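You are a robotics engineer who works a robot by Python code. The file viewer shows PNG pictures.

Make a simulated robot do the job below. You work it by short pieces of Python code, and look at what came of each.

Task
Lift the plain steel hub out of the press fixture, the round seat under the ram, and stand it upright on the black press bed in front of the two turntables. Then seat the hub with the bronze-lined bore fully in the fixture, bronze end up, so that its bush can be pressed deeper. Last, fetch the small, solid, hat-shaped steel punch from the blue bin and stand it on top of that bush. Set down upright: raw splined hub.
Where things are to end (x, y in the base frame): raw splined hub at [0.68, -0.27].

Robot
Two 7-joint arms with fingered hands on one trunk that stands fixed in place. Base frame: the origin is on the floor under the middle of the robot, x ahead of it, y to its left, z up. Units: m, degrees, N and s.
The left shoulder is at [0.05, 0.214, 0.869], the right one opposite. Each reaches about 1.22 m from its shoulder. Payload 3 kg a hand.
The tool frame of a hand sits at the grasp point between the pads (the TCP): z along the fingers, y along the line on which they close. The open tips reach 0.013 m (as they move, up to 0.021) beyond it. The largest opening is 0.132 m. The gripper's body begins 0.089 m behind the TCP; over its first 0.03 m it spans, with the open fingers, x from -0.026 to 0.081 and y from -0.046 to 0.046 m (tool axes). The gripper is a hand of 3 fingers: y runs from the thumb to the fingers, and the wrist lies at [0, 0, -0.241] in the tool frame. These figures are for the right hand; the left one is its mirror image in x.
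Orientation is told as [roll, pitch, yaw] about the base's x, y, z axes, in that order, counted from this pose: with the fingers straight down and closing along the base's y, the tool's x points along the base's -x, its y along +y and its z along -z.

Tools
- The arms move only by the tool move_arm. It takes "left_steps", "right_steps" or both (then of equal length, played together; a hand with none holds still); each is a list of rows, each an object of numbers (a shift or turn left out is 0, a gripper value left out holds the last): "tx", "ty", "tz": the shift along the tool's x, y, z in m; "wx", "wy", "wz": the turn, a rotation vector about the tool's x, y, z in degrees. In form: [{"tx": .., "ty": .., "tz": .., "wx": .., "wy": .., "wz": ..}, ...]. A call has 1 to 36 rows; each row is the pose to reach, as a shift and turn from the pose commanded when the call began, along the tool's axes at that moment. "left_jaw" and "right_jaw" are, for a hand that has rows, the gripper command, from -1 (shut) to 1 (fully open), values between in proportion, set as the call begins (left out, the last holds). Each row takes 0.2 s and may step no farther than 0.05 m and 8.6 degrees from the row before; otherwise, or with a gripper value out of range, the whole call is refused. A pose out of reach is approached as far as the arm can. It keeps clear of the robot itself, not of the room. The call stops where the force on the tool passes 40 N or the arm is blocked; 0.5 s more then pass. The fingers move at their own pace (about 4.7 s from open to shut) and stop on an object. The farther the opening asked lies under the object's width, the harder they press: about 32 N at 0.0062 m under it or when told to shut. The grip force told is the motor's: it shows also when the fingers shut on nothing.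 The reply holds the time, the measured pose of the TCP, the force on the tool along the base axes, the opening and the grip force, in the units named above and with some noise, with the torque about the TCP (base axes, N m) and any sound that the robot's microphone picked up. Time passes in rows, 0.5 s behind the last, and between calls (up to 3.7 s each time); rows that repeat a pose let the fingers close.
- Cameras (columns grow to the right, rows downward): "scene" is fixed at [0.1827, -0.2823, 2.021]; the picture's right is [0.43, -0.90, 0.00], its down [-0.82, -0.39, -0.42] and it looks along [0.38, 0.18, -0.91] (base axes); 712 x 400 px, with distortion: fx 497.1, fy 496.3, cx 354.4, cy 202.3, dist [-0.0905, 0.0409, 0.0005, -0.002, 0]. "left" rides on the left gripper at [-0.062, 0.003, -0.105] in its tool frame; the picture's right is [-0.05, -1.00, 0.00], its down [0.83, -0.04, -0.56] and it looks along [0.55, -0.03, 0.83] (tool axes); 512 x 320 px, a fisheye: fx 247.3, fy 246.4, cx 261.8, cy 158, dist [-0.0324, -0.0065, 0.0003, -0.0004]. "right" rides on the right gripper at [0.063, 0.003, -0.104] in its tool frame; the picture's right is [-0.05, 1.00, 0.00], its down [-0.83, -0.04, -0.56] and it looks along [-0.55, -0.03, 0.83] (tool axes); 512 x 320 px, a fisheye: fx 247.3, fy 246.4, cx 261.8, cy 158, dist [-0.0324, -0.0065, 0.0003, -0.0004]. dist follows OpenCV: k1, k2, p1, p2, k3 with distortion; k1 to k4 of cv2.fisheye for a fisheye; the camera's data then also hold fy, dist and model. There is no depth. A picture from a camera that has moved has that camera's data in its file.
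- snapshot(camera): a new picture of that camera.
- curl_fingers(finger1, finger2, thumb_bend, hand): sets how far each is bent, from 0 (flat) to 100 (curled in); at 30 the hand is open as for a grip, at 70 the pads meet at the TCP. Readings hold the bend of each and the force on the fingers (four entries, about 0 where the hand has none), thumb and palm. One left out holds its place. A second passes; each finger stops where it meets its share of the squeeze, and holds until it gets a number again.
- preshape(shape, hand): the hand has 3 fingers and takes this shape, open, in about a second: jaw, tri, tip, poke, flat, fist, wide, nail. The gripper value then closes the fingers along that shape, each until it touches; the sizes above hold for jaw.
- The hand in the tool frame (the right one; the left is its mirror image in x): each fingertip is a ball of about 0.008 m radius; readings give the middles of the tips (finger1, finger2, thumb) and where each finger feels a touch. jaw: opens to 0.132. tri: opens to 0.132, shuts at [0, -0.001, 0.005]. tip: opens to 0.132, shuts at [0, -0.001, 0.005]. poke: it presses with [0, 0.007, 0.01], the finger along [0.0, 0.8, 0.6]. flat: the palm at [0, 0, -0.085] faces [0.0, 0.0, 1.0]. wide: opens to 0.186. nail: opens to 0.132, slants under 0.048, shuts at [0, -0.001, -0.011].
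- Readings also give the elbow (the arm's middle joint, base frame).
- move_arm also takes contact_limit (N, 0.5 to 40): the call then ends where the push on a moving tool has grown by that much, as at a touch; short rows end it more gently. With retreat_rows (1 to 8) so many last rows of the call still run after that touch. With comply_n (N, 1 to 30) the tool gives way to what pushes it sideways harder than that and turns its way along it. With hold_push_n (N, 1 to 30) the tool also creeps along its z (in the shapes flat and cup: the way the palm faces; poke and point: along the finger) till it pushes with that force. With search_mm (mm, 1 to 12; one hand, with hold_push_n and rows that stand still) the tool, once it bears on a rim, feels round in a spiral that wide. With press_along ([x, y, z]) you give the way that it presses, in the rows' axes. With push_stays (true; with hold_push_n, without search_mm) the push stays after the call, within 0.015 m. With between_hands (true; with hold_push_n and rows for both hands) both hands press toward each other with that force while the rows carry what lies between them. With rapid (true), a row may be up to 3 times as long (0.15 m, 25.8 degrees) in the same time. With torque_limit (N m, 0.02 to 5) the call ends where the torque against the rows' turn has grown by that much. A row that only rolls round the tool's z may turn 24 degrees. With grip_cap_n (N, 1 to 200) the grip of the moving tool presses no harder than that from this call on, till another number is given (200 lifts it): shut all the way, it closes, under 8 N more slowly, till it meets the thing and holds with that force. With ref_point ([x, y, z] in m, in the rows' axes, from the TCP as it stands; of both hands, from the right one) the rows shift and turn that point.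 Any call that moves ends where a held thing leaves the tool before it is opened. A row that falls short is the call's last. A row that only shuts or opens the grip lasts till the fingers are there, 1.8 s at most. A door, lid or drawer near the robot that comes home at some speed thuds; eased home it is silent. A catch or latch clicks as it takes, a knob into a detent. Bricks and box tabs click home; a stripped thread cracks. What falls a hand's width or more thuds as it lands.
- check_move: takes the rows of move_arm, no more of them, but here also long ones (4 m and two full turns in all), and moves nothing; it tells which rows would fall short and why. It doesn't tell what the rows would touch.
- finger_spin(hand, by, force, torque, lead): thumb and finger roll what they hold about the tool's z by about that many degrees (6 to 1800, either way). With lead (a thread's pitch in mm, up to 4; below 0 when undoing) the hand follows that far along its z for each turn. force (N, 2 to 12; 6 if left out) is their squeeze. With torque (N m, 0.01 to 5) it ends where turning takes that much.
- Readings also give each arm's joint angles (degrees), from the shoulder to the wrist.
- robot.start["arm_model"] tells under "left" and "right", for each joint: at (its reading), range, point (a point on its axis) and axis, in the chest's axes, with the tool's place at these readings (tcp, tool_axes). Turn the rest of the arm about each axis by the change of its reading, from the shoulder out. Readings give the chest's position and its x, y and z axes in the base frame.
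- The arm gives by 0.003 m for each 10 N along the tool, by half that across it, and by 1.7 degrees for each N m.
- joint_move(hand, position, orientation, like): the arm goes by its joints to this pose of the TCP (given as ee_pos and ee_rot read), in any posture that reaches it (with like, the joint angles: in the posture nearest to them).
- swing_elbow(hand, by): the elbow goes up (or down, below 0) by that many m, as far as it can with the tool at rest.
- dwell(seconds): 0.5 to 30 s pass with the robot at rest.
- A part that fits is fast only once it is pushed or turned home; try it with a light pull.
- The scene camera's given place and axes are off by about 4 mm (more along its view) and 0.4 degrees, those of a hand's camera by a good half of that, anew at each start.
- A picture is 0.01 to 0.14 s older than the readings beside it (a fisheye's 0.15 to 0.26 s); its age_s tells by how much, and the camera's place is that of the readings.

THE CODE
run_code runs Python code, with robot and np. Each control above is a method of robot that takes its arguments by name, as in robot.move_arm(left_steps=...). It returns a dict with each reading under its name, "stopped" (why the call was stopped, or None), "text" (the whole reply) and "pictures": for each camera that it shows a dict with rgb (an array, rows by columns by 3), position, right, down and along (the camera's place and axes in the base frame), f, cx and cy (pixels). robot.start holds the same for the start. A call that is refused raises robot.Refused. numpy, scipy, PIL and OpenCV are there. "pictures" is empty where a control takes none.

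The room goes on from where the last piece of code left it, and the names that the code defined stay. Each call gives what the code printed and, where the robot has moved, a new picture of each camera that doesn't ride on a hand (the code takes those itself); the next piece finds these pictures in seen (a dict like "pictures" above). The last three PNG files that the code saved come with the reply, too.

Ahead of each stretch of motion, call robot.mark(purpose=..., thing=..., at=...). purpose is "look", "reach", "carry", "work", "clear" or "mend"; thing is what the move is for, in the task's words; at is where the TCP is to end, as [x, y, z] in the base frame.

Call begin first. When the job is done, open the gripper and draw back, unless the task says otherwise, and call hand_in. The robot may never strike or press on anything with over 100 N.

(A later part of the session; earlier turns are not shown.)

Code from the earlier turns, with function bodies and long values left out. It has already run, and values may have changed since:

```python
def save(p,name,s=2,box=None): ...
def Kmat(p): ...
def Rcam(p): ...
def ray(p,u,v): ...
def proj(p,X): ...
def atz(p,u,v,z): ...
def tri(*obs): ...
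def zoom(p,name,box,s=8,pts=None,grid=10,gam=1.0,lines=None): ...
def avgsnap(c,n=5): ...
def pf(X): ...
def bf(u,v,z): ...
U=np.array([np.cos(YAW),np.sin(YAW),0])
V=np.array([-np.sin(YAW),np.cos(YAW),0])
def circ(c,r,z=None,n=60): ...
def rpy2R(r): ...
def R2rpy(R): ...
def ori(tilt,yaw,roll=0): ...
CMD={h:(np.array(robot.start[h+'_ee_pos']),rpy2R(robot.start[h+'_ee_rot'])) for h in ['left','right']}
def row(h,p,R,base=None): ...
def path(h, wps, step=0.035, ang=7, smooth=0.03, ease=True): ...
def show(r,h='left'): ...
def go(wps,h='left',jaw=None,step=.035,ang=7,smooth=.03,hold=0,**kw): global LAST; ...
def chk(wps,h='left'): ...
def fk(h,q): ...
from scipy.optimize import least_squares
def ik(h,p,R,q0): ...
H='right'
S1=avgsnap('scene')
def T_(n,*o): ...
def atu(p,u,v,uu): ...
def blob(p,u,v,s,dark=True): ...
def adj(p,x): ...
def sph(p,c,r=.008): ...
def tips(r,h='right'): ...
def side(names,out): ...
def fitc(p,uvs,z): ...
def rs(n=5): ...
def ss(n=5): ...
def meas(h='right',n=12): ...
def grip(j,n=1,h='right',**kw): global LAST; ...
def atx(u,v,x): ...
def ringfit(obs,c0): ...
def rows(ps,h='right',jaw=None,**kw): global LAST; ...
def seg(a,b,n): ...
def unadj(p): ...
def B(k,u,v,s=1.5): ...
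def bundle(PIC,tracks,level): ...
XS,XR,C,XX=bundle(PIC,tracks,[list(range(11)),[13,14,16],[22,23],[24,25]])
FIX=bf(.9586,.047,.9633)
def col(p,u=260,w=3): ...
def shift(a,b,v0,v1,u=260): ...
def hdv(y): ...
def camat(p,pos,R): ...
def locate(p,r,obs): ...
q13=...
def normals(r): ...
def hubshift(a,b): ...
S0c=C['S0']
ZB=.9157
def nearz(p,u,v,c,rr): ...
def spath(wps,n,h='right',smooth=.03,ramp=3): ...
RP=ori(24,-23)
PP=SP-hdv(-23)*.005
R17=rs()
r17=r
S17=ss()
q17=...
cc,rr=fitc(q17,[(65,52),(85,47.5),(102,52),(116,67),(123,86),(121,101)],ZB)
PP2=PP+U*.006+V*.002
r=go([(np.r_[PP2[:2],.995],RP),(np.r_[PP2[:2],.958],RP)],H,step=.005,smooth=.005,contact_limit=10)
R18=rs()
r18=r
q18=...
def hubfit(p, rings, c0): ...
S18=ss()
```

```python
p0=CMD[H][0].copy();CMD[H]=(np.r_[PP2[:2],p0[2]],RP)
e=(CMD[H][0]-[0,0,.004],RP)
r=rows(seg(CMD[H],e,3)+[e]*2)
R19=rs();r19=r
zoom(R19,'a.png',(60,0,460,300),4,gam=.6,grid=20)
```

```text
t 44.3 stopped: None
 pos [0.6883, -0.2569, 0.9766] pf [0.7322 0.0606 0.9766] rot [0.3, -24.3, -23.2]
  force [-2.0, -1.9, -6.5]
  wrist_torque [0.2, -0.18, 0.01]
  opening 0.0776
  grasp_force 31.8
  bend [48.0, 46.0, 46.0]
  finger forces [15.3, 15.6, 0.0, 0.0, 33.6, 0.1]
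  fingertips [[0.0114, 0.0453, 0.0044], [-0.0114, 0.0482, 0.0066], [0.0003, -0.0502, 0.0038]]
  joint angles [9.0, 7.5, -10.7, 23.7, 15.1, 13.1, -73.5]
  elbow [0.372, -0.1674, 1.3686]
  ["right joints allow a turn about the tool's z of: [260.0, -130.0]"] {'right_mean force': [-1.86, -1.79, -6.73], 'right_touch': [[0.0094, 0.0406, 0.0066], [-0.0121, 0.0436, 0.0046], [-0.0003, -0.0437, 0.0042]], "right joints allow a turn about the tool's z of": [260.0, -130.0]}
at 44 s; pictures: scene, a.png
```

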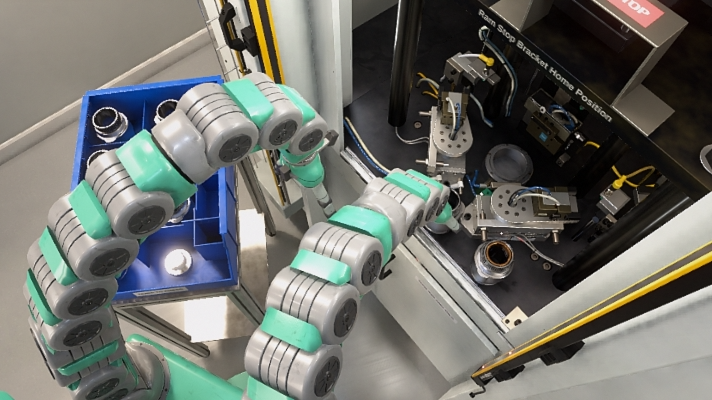

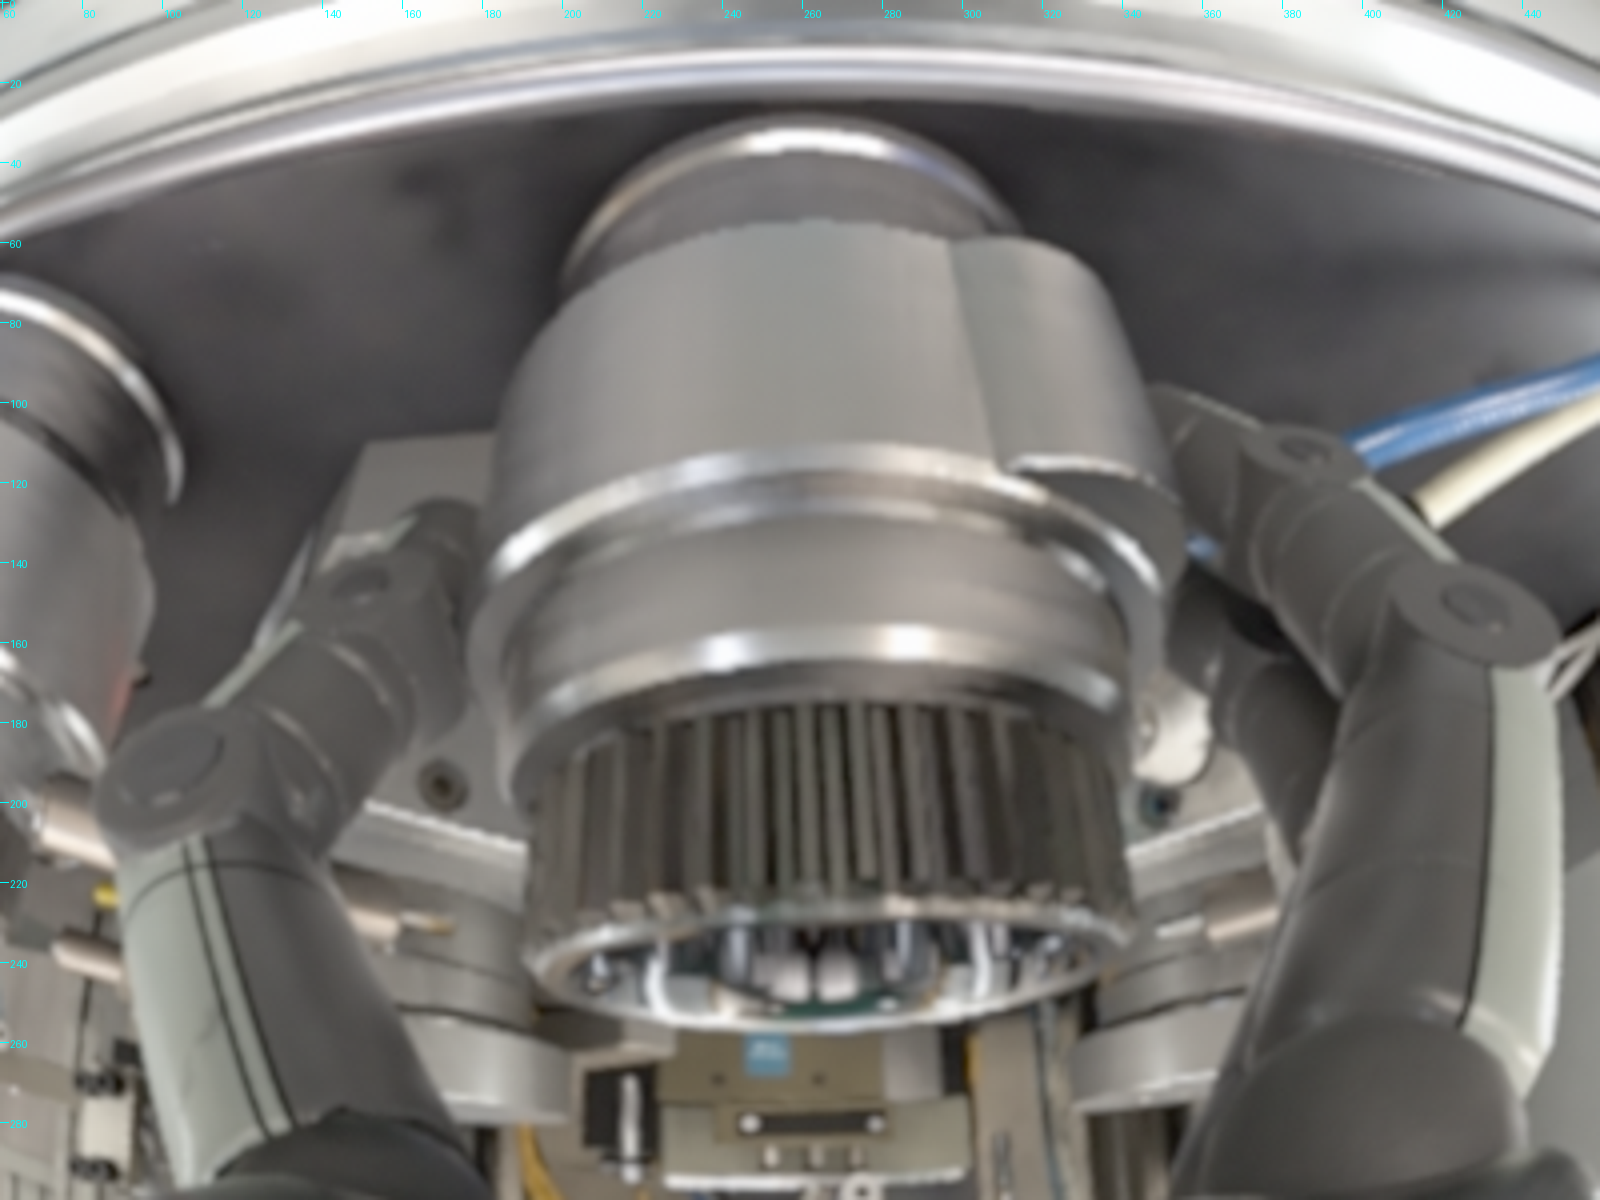

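```python
ZB=.9245
st=T_('stud tip',(S0c,483.3,240),(C['R1'],193.5,45.5),(q17,91.5,162),(q18,70,200))
st2=T_('stud root',(S0c,483,229.5),(C['R1'],208,52))
bt,_=hubfit(q17,[(.0315,0,[(12,162),(19,176),(35,188),(55,197),(70,199),(77,193)]),(.0442,-.036,[(42,101),(60,108),(75,117),(88,129)]),(.0442,-.0698,[(65,68.5),(85,74.5),(100,86),(112,102),(116,115)])],bf(.742,-.105,1.028))
print(fitc(q17,[(65,52),(85,47.5),(102,52),(116,67),(123,86),(121,101)],ZB),pf(fitc(q17,[(65,52),(85,47.5),(102,52),(116,67),(123,86),(121,101)],ZB)[0]))
b=T_('bronze',(S0c,498.5,253.3),(C['R0'],326.5,214.7),(C['R1'],159.5,55.5),(q17,44,179))
for psi in [0,10,20]:
    R_=ori(30,-25.2+psi);g=np.r_[b[:2],.981]
    for x in [.012,-.012]:
        ch=[np.array([x,.066,.005]),np.array([x,.068,-.018]),np.array([x,.061,-.052])]
        pts=[g+R_@(a+(bb-a)*s)+[0,0,dz] for a,bb in zip(ch,ch[1:]) for s in np.linspace(0,1,6) for dz in np.linspace(0,.06,13)]
        print(psi,x,round(min(np.linalg.norm(p-(st+(st2-st)*s)) for p in pts for s in np.linspace(0,1.4,8))-.016,4))
```

```text
stud tip [ 0.6478 -0.3696  1.0106] pf [ 0.7436 -0.0586  1.0106] [0.0009, 0.0003, 0.0018, 0.0011]
stud root [ 0.6686 -0.3608  1.012 ] pf [ 0.7586 -0.0418  1.012 ] [0.0006, 0.0006]
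top [ 0.7387 -0.1001  1.0302] bottom [ 0.7375 -0.1007  0.9262] lean u,v [0.6 0.3] rms 0.54
(array([ 0.6252, -0.4091,  0.9245]), np.float64(0.040732254668522795)) [ 0.7399 -0.104   0.9245]
bronze [ 0.6256 -0.4082  1.0256] pf [ 0.7399 -0.1029  1.0256] [0.0004, 0.0013, 0.001, 0.0022]
0 0.012 0.0071
0 -0.012 -0.0084
10 0.012 0.014
10 -0.012 0.0013
20 0.012 0.0209
20 -0.012 0.0094
at 44 s; pictures: none, as the robot has not moved
```

```python
RB1=ori(30,-5);hb=hdv(-5)
GB=bf(.738,-.103,.981)-hb*.0015
robot.mark(purpose='clear',thing='plain steel hub (raw splined hub)',at=bf(.69,.058,1.035).round(3).tolist())
e=(CMD[H][0]-[0,0,.002],RP)
r=rows([e]*5+seg(e,(bf(.69,.058,1.035),ori(27,-22)),4),jaw=0.75)
R20=rs();r20=r
robot.mark(purpose='reach',thing='hub with the bronze-lined bore',at=GB.round(3).tolist())
ps=spath([(bf(.672,.04,1.056),ori(28,-20)),(bf(.672,-.125,1.056),RB1),(GB-hb*.04+[0,0,.042],RB1)],11,smooth=.025,ramp=2)
chk(ps,H)
zoom(R20,'a.png',(60,0,460,300),3,gam=.6,grid=20)
S1c=adj(S1,XS)
for uv in [(250.5,150),(248,290)]:
    o,d=ray(C['R0'],*uv)
    for w in [(535,312),(712,192)]:
        o2,d2=ray(S1c,*w);t=np.linalg.solve(np.c_[d[:2],-d2[:2]],(o2-o)[:2]);print('post edge',pf(o+t[0]*d))
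for uv in [(241,100),(206,305)]:
    o,d=ray(C['R0'],*uv)
    for w in [(712,240)]:
        o2,d2=ray(S1c,*w);t=np.linalg.solve(np.c_[d[:2],-d2[:2]],(o2-o)[:2]);print('curtain',pf(o+t[0]*d))
```

```text
t 46.6 stopped: None
 pos [0.6504, -0.2404, 1.0338] pf [0.6909 0.0594 1.0338] rot [0.0, -27.2, -21.8]
  force [0.4, -1.1, 0.2]
  wrist_torque [-0.02, 0.0, 0.02]
  opening 0.1152
  grasp_force 0.0
  bend [35.0, 35.0, 35.0]
  finger forces [0.1, 0.1, 0.0, 0.0, 0.0, 0.0]
  fingertips [[0.0123, 0.0655, 0.0063], [-0.0116, 0.0645, 0.005], [-0.0002, -0.0674, 0.0036]]
  joint angles [6.1, 4.4, -10.7, 25.1, 14.7, 13.6, -73.5]
  elbow [0.3113, -0.1508, 1.4079]
  ["right joints allow a turn about the tool's z of: [270.0, -130.0]"] {"right joints allow a turn about the tool's z of": [270.0, -130.0]}
every row is in reach
right fingertips at the last pose, as now bent (base frame): [[0.582, -0.338, 1.01], [0.602, -0.34, 1.023], [0.58, -0.471, 1.018]]
post edge [ 0.7143 -0.2401  0.8504]
post edge [ 0.7085 -0.2396  0.8598]
post edge [ 0.6323 -0.2274  1.2143]
post edge [ 0.6289 -0.2271  1.2159]
curtain [ 0.8506 -0.3181  0.1588]
curtain [ 0.7093 -0.2819  1.2022]
at 47 s; pictures: scene, a.png
```

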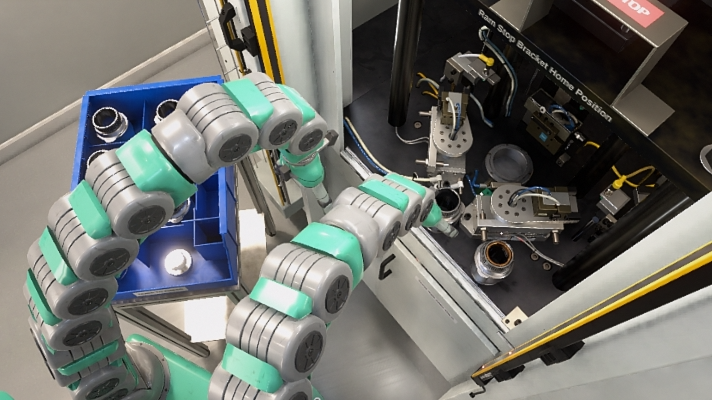

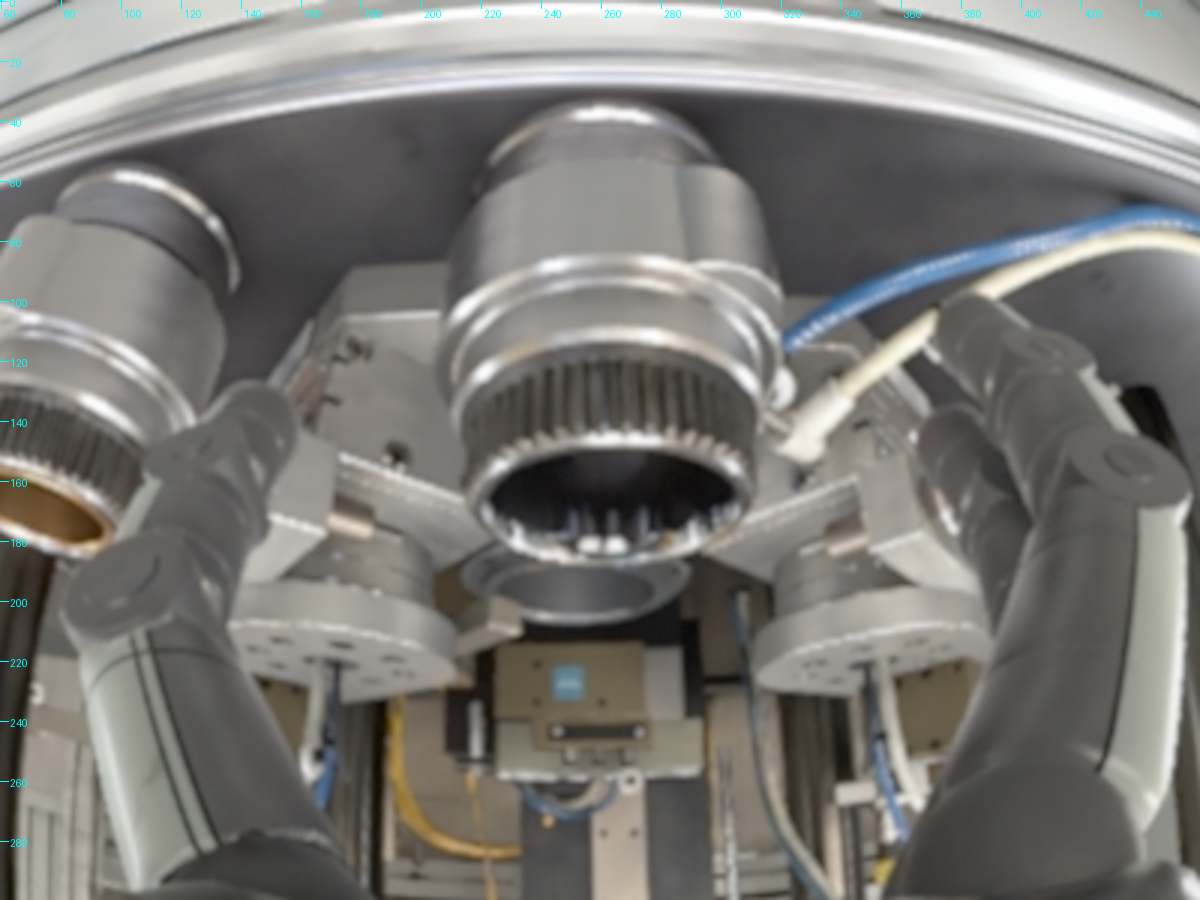

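```python
ps=spath([(bf(.674,.04,1.056),ori(28,-21)),(bf(.678,-.11,1.056),ori(30,-9)),(GB-hb*.03+[0,0,.035],RB1)],11,smooth=.025,ramp=2)
r=rows(ps)
R21=rs();r21=r
zoom(R21,'a.png',(60,0,460,300),4,gam=.6,grid=20,lines=[proj(R21,circ(b,rr,zz)) for rr,zz in [(.0315,1.0285),(.0442,.9925)]])
```

```text
t 49.1 stopped: None
 pos [0.5948, -0.4064, 1.0141] pf [ 0.7112 -0.1145  1.0141] rot [-0.2, -29.9, -4.7]
  force [0.0, 0.5, -0.3]
  wrist_torque [0.02, 0.01, 0.0]
  opening 0.1152
  grasp_force 0.0
  bend [35.0, 35.0, 35.0]
  finger forces [0.1, 0.1, 0.1, 0.1, 0.0, 0.0]
  fingertips [[0.0123, 0.0655, 0.0063], [-0.0116, 0.0645, 0.005], [-0.0002, -0.0674, 0.0036]]
  joint angles [20.7, 3.1, 6.3, 28.4, -4.8, 9.4, -107.5]
  elbow [0.2562, -0.3465, 1.4089]
  ["right joints allow a turn about the tool's z of: [320.0, -100.0]"] {"right joints allow a turn about the tool's z of": [320.0, -100.0]}
at 49 s; pictures: scene, a.png
```

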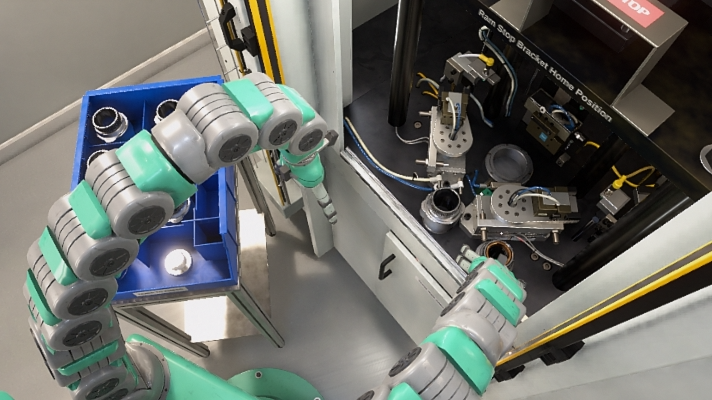

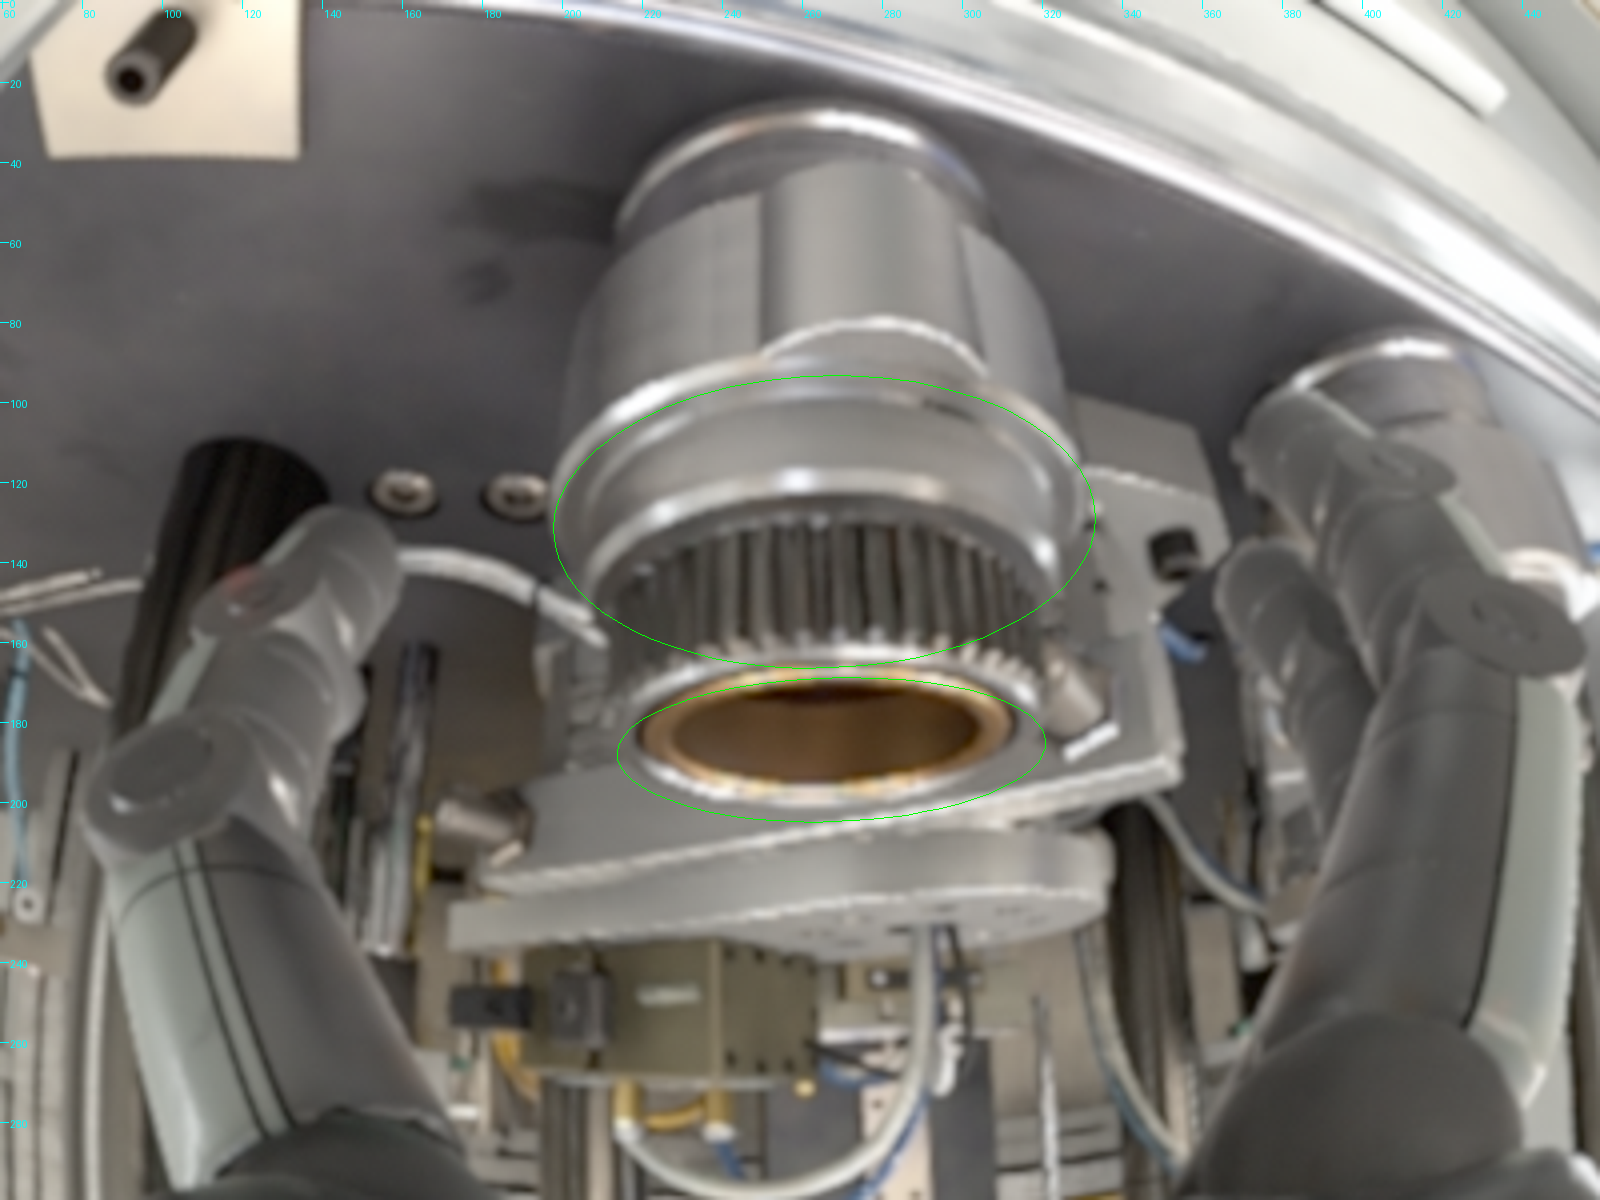

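```python
def camr(p,r): return camat(p,np.array(r['right_ee_pos']),rpy2R(r['right_ee_rot']))
q21=camr(R21,r21)
tp,n=hubfit(q21,[(.0315,0,[(262,201),(230,196.5),(298,194),(213,183),(319,179),(265,161)]),(.0442,-.036,[(245,88.5),(220,97),(203,110),(196.5,125),(312,97),(325,109),(331,122)]),(.0442,-.0698,[(245,48),(225,56),(210,68),(303,58),(318,73)])],bf(.74,-.103,1.028))
zoom(q21,'a.png',(180,10,350,210),7,gam=.6,grid=20,lines=[proj(q21,circ(tp+n*dz,rr)) for rr,dz in [(.0315,0),(.0442,-.036),(.0442,-.0698),(.04,-.104)]])
print(pf(CMD[H][0]),pf(GB))
S21=ss();print('raw hub at',atz(S21,446,199.5,1.0285));zoom(S21,'b.png',(410,170,480,245),10,gam=.6,lines=[proj(S21,circ(atz(S21,446,199.5,1.0285),.0315))])
```

```text
top [ 0.7385 -0.1041  1.0268] bottom [ 0.7393 -0.106   0.9228] lean u,v [-0.4  1. ] rms 0.52
[ 0.7084 -0.1139  1.016 ] [ 0.7366 -0.1035  0.981 ]
raw hub at [ 0.6938 -0.2608  1.0285]
at 49 s; pictures: a.png, b.png
```

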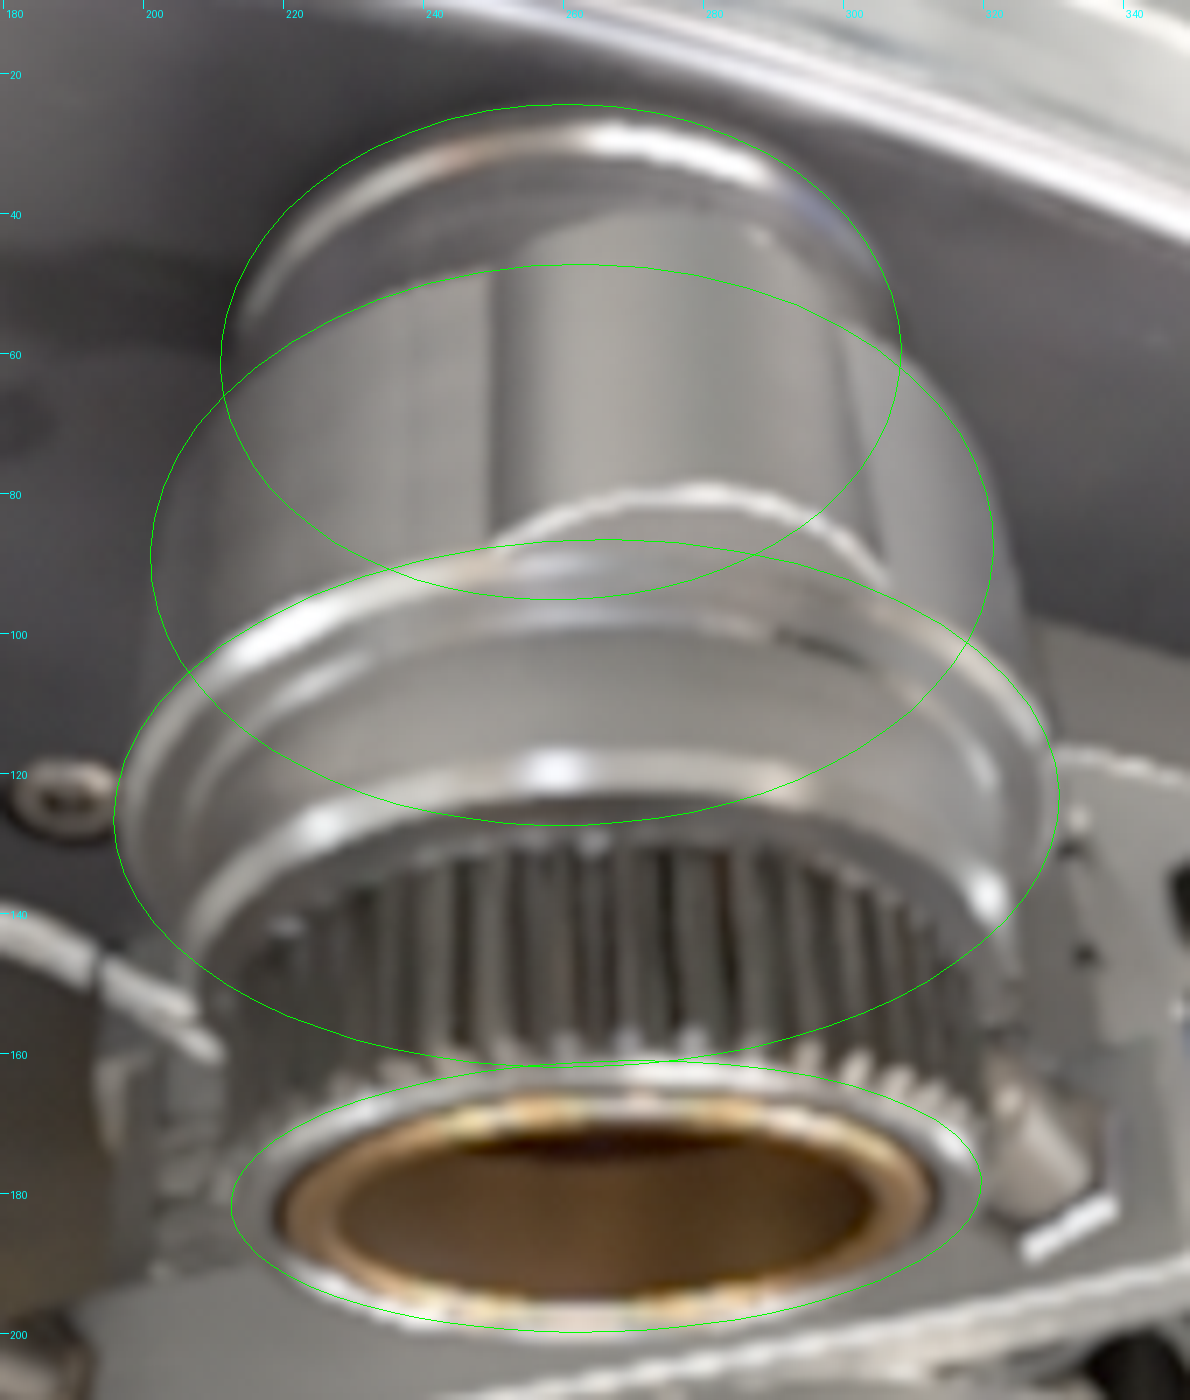

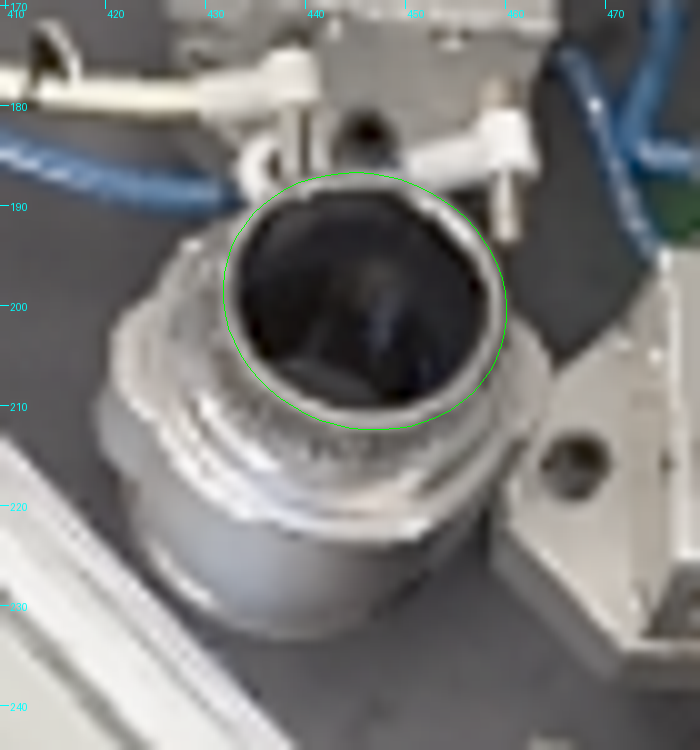

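```python
GB=bf(.736,-.105,.981)
r=rows(spath([(GB-hb*.008+[0,0,.005],RB1),(GB,RB1)],5,smooth=.008,ramp=2))
R22=rs();r22=r;q22=camr(R22,r22)
zoom(q22,'a.png',(150,0,390,280),5,gam=.6,grid=20,lines=[proj(q22,circ(tp+n*dz,rr)) for rr,dz in [(.0315,0),(.0442,-.036),(.0442,-.0698),(.04,-.104)]])
```

```text
t 50.6 stopped: None
 pos [0.6216, -0.4069, 0.9795] pf [ 0.7357 -0.1035  0.9795] rot [-0.3, -29.9, -4.7]
  force [0.0, -0.9, 0.1]
  wrist_torque [-0.01, 0.0, 0.0]
  opening 0.1152
  grasp_force 0.2
  bend [35.0, 35.0, 35.0]
  finger forces [0.1, 0.0, 0.0, 0.0, 0.0, 0.1]
  fingertips [[0.0123, 0.0655, 0.0063], [-0.0116, 0.0645, 0.005], [-0.0002, -0.0674, 0.0036]]
  joint angles [19.4, 5.0, 6.3, 28.1, -5.0, 8.0, -106.9]
  elbow [0.2964, -0.3529, 1.3857]
  ["right joints allow a turn about the tool's z of: [320.0, -100.0]"] {"right joints allow a turn about the tool's z of": [320.0, -100.0]}
at 51 s; pictures: scene, a.png
```

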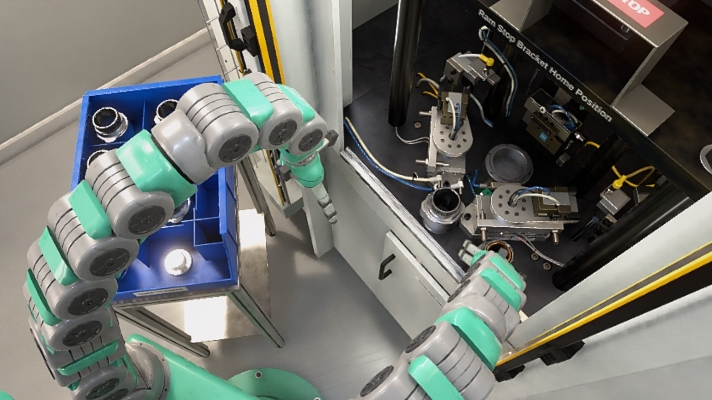

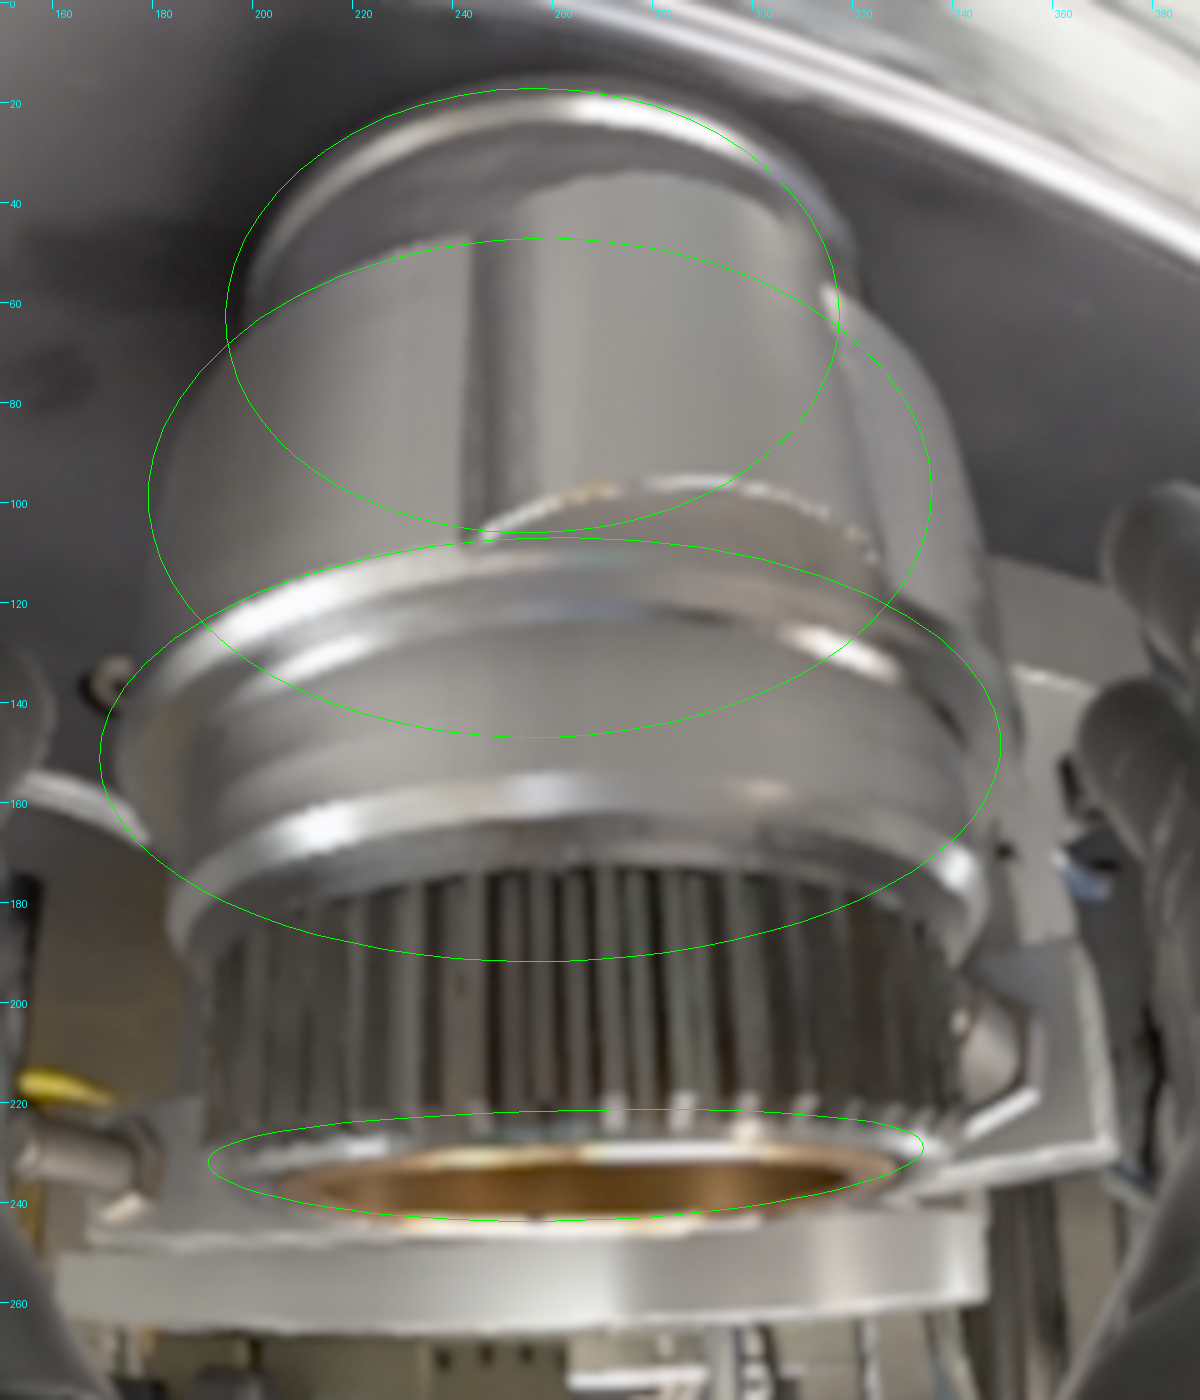

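```python
tp22,n22=hubfit(q22,[(.0315,0,[(265,247),(230,246),(295,245)]),(.0442,-.036,[(243,108.5),(215,114.5),(190,126),(177,138),(172.5,150),(330,120),(345,133),(353,148)]),(.0442,-.0698,[(243,46.5),(220,53),(200,65),(322,61),(335,75)])],bf(.74,-.103,1.028))
d=tp22-.052*n22-np.array(r22['right_ee_pos']);print('ahead',d@hb,'left',d@hdv(85),'up',d[2])
```

```text
top [ 0.7361 -0.1041  1.029 ] bottom [ 0.7354 -0.1035  0.925 ] lean u,v [ 0.4 -0.3] rms 1.13
ahead -3.1843540587865575e-05 left -0.00029314362801852726 up -0.0025242274403640685
at 51 s; pictures: none, as the robot has not moved
```

```python
GB=GB-hb*.0016
r=rows([(GB,RB1)]*9,jaw=-1)
R23=rs();r23=r;q23=camr(R23,r23);normals(r)
print(shift(R22,R23,42,60,225),shift(R22,R23,100,130,230),shift(R22,R23,145,180),shift(R22,R23,222,238),shift(R22,R23,238,252))
zoom(q23,'a.png',(60,0,460,300),4,gam=.6,grid=20)
```

```text
t 52.8 stopped: None
 pos [0.6207, -0.4075, 0.98] pf [ 0.7351 -0.1044  0.98  ] rot [-0.2, -29.9, -4.7]
  force [0.4, 1.3, -0.2]
  wrist_torque [0.09, -0.01, 0.04]
  opening 0.0775
  grasp_force 32.1
  bend [46.0, 46.0, 47.0]
  finger forces [14.6, 15.3, 0.0, 0.1, 28.9, 0.0]
  fingertips [[0.0121, 0.0467, 0.005], [-0.0121, 0.0477, 0.0045], [-0.0002, -0.0484, 0.0034]]
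  joint angles [19.5, 5.0, 6.3, 28.2, -5.1, 7.9, -107.0]
  elbow [0.2915, -0.3506, 1.3884]
  ["right joints allow a turn about the tool's z of: [320.0, -100.0]"] {'right_mean force': [0.09, 0.74, -0.19], 'right_touch': [[0.0096, 0.0429, 0.0055], [-0.0103, 0.0433, 0.0057], [0.0, -0.0428, 0.0047]], "right joints allow a turn about the tool's z of": [320.0, -100.0]}
   c [ -8.   46.7 -10.4] n [ 2.4 -3.8  0.8]
   c [12.7 47.7  2.2] n [-1.  -4.4 -1.9]
   c [  1.9 -48.4  -2.8] n [ 0.5  5.6 -1.2]
2.9 3.0 2.1 0.7 0.4
at 53 s; pictures: scene, a.png
```

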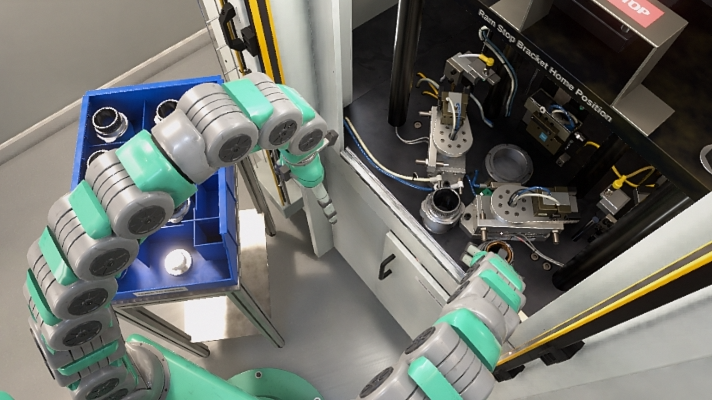

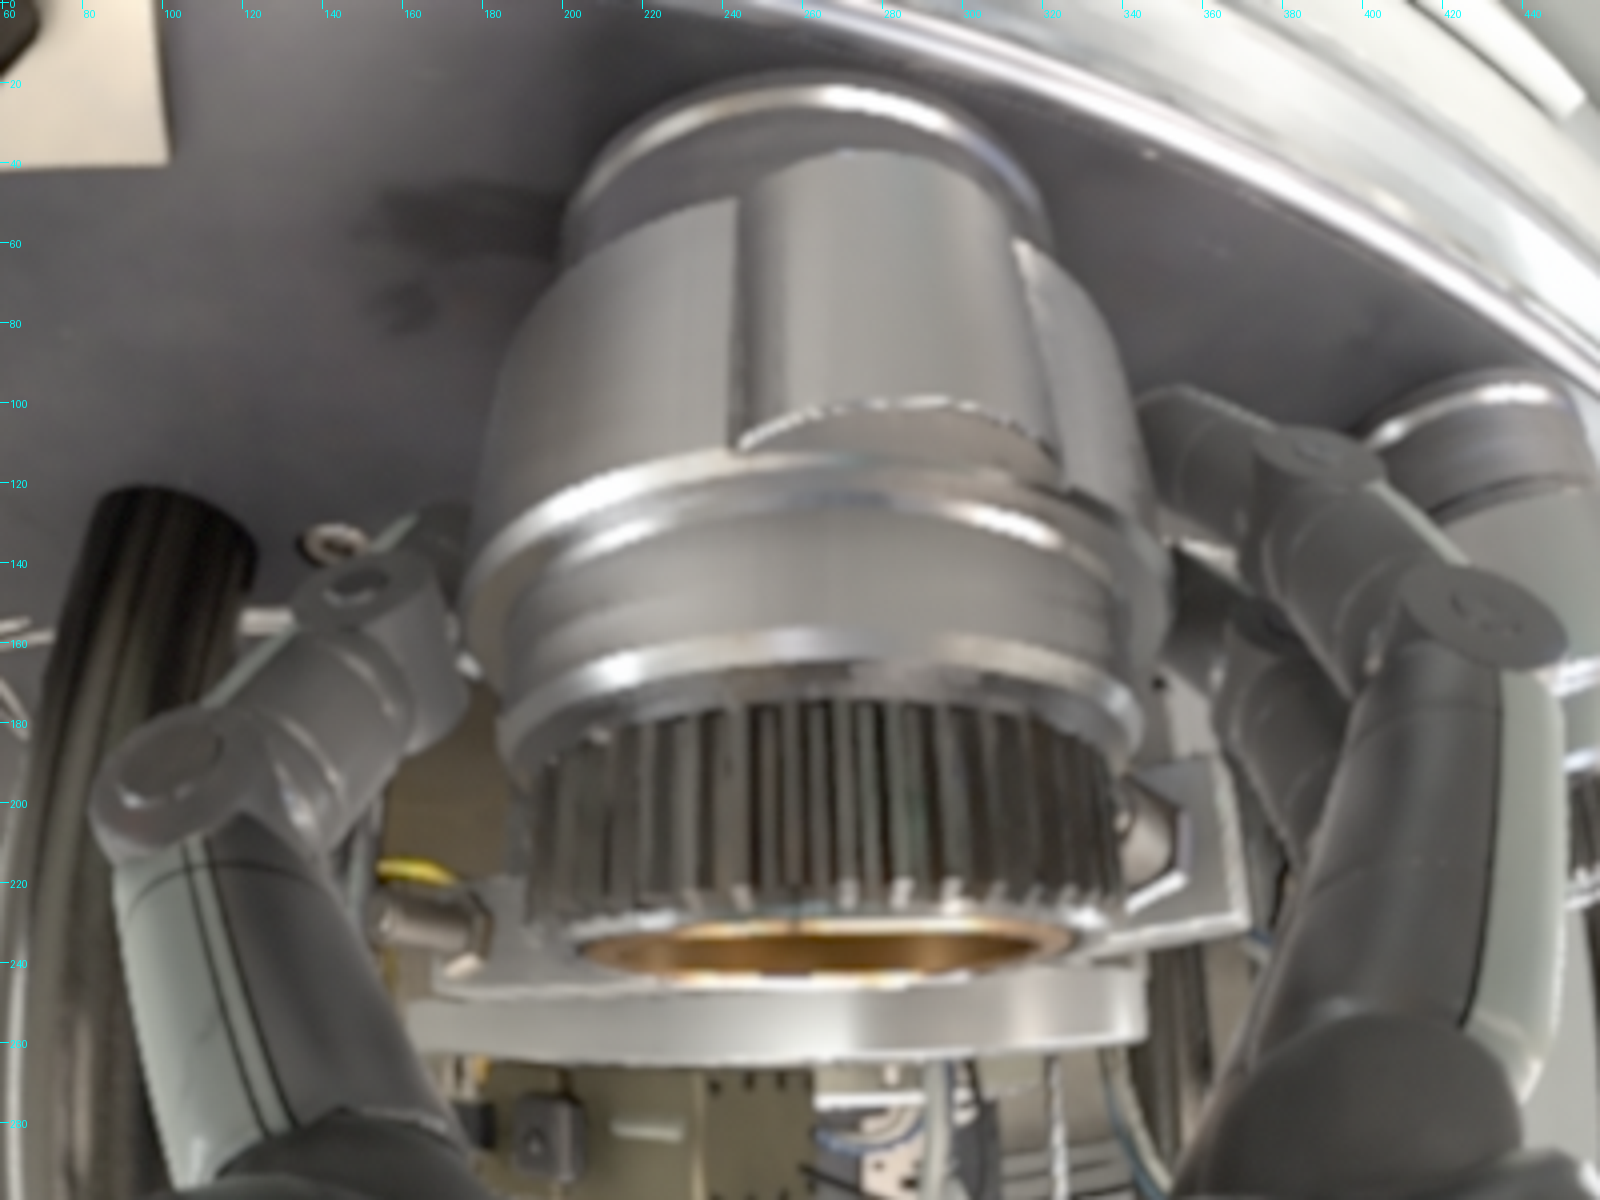

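```python
robot.mark(purpose='carry',thing='hub with the bronze-lined bore',at=[0.885,-0.365,0.992])
off=-U*.007-V*.012;RB2=ori(30,-12)
a=(GB+[0,0,.008],RB1);m=(GB+off+[0,0,.011],ori(30,-9));e=(GB+off+[0,0,.04],RB2)
r=rows(seg(CMD[H],a,3)+seg(a,m,3)+seg(m,e,5))
R24=rs();r24=r;q24=camr(R24,r24);normals(r)
def hs(a,b): return [float(x) for x in (shift(a,b,12,32,265),shift(a,b,45,63,225),shift(a,b,105,130,230),shift(a,b,148,182),shift(a,b,222,238),shift(a,b,236,248))]
print(hs(R23,R24))
zoom(q24,'a.png',(60,0,460,300),4,gam=.6,grid=20)
```

```text
t 55.5 stopped: None
 pos [0.6099, -0.4151, 1.0201] pf [ 0.7286 -0.1159  1.0201] rot [-0.2, -29.9, -11.9]
  force [0.3, -0.7, -18.5]
  wrist_torque [0.02, 0.11, 0.01]
  opening 0.0776
  grasp_force 32.0
  bend [46.0, 46.0, 47.0]
  finger forces [15.5, 16.0, 0.0, 0.1, 31.6, 0.1]
  fingertips [[0.0121, 0.0467, 0.005], [-0.0121, 0.0477, 0.0045], [-0.0002, -0.0484, 0.0034]]
  joint angles [20.3, 3.7, 3.2, 27.6, -2.0, 9.7, -99.7]
  elbow [0.2768, -0.3245, 1.4132]
  ["right joints allow a turn about the tool's z of: [310.0, -110.0]"] {'right_touch': [[0.0104, 0.0425, 0.0064], [-0.0108, 0.0429, 0.0041], [-0.0008, -0.0429, 0.0036]], "right joints allow a turn about the tool's z of": [310.0, -110.0]}
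   c [ -8.   46.7 -10.4] n [ 2.2 -4.2 -0.4]
   c [12.7 47.7  2.2] n [-1.3 -4.8 -0.3]
   c [  1.9 -48.4  -2.8] n [0.6 5.5 0.1]
[-1.2, -0.4, 0.4, -0.0, -0.6, -2.1]
at 55 s; pictures: scene, a.png
```

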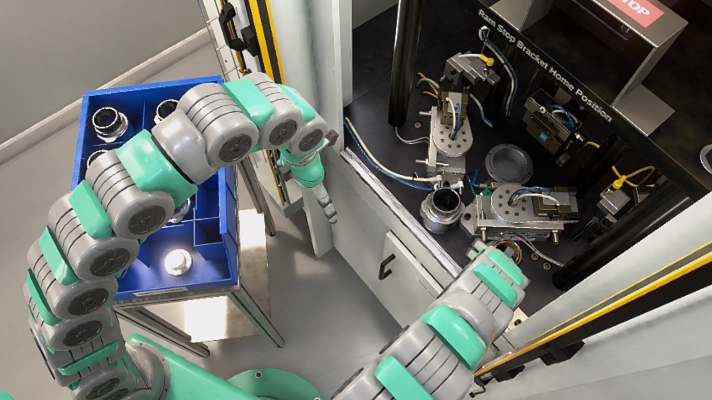

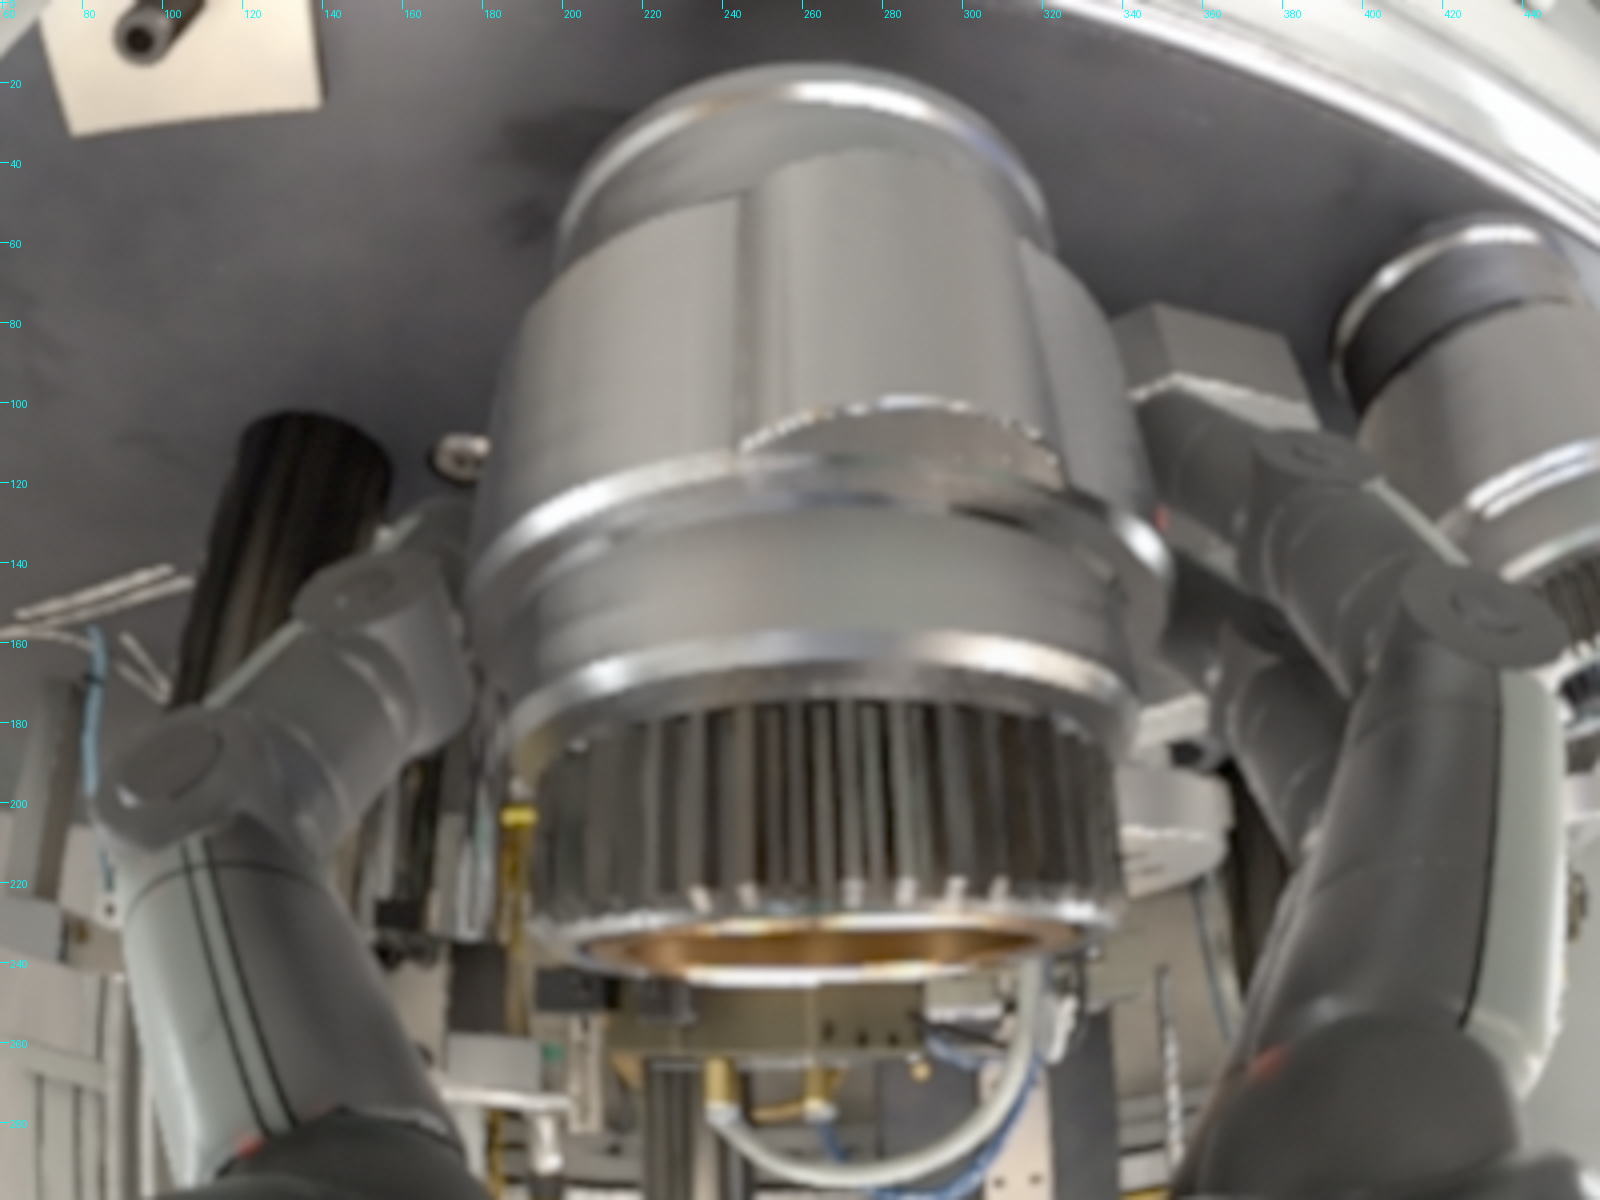

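```python
RF=ori(31.5,-24)
ps=spath([(bf(.728,-.115,1.098),ori(30,-14)),(bf(.745,-.06,1.116),ori(30,-17)),(bf(.79,.058,1.116),ori(31,-23)),(bf(.905,.061,1.114),RF),(bf(.945,.052,1.09),RF),(bf(.953,.0475,1.034),RF)],27,smooth=.025)
chk(ps,H)
r=rows(ps)
R25=rs();r25=r;q25=camr(R25,r25);normals(r)
print(hs(R23,R25))
zoom(q25,'a.png',(140,0,390,270),5,gam=.6,grid=20)
```

```text
every row is in reach
right fingertips at the last pose, as now bent (base frame): [[0.896, -0.316, 1.022], [0.915, -0.324, 1.034], [0.866, -0.408, 1.029]]
t 61.3 stopped: None
 pos [0.8849, -0.3635, 1.0312] pf [0.9555 0.0479 1.0312] rot [-0.4, -31.4, -23.6]
  force [-0.8, -0.2, -19.3]
  wrist_torque [0.05, 0.1, 0.02]
  opening 0.078
  grasp_force 32.0
  bend [46.0, 46.0, 47.0]
  finger forces [15.5, 15.9, 0.0, 0.0, 31.5, 0.0]
  fingertips [[0.0121, 0.0467, 0.005], [-0.0121, 0.0477, 0.0045], [-0.0002, -0.0484, 0.0034]]
  joint angles [22.4, 17.3, -10.4, 8.3, 1.8, 21.1, -69.2]
  elbow [0.5003, -0.2744, 1.2987]
  ["right joints allow a turn about the tool's z of: [240.0, -110.0]"] {'right_touch': [[0.0115, 0.0423, 0.0063], [-0.0108, 0.0428, 0.0053], [-0.0002, -0.0432, 0.0036]], "right joints allow a turn about the tool's z of": [240.0, -110.0]}
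   c [ -8.   46.7 -10.4] n [ 1.2 -4.4 -0.8]
   c [12.7 47.7  2.2] n [-0.7 -4.9 -1.3]
   c [  1.9 -48.4  -2.8] n [ 0.1  5.2 -0.2]
[-1.5, 10.6, 1.0, 0.5, -13.7, -11.4]
at 61 s; pictures: scene, a.png
```

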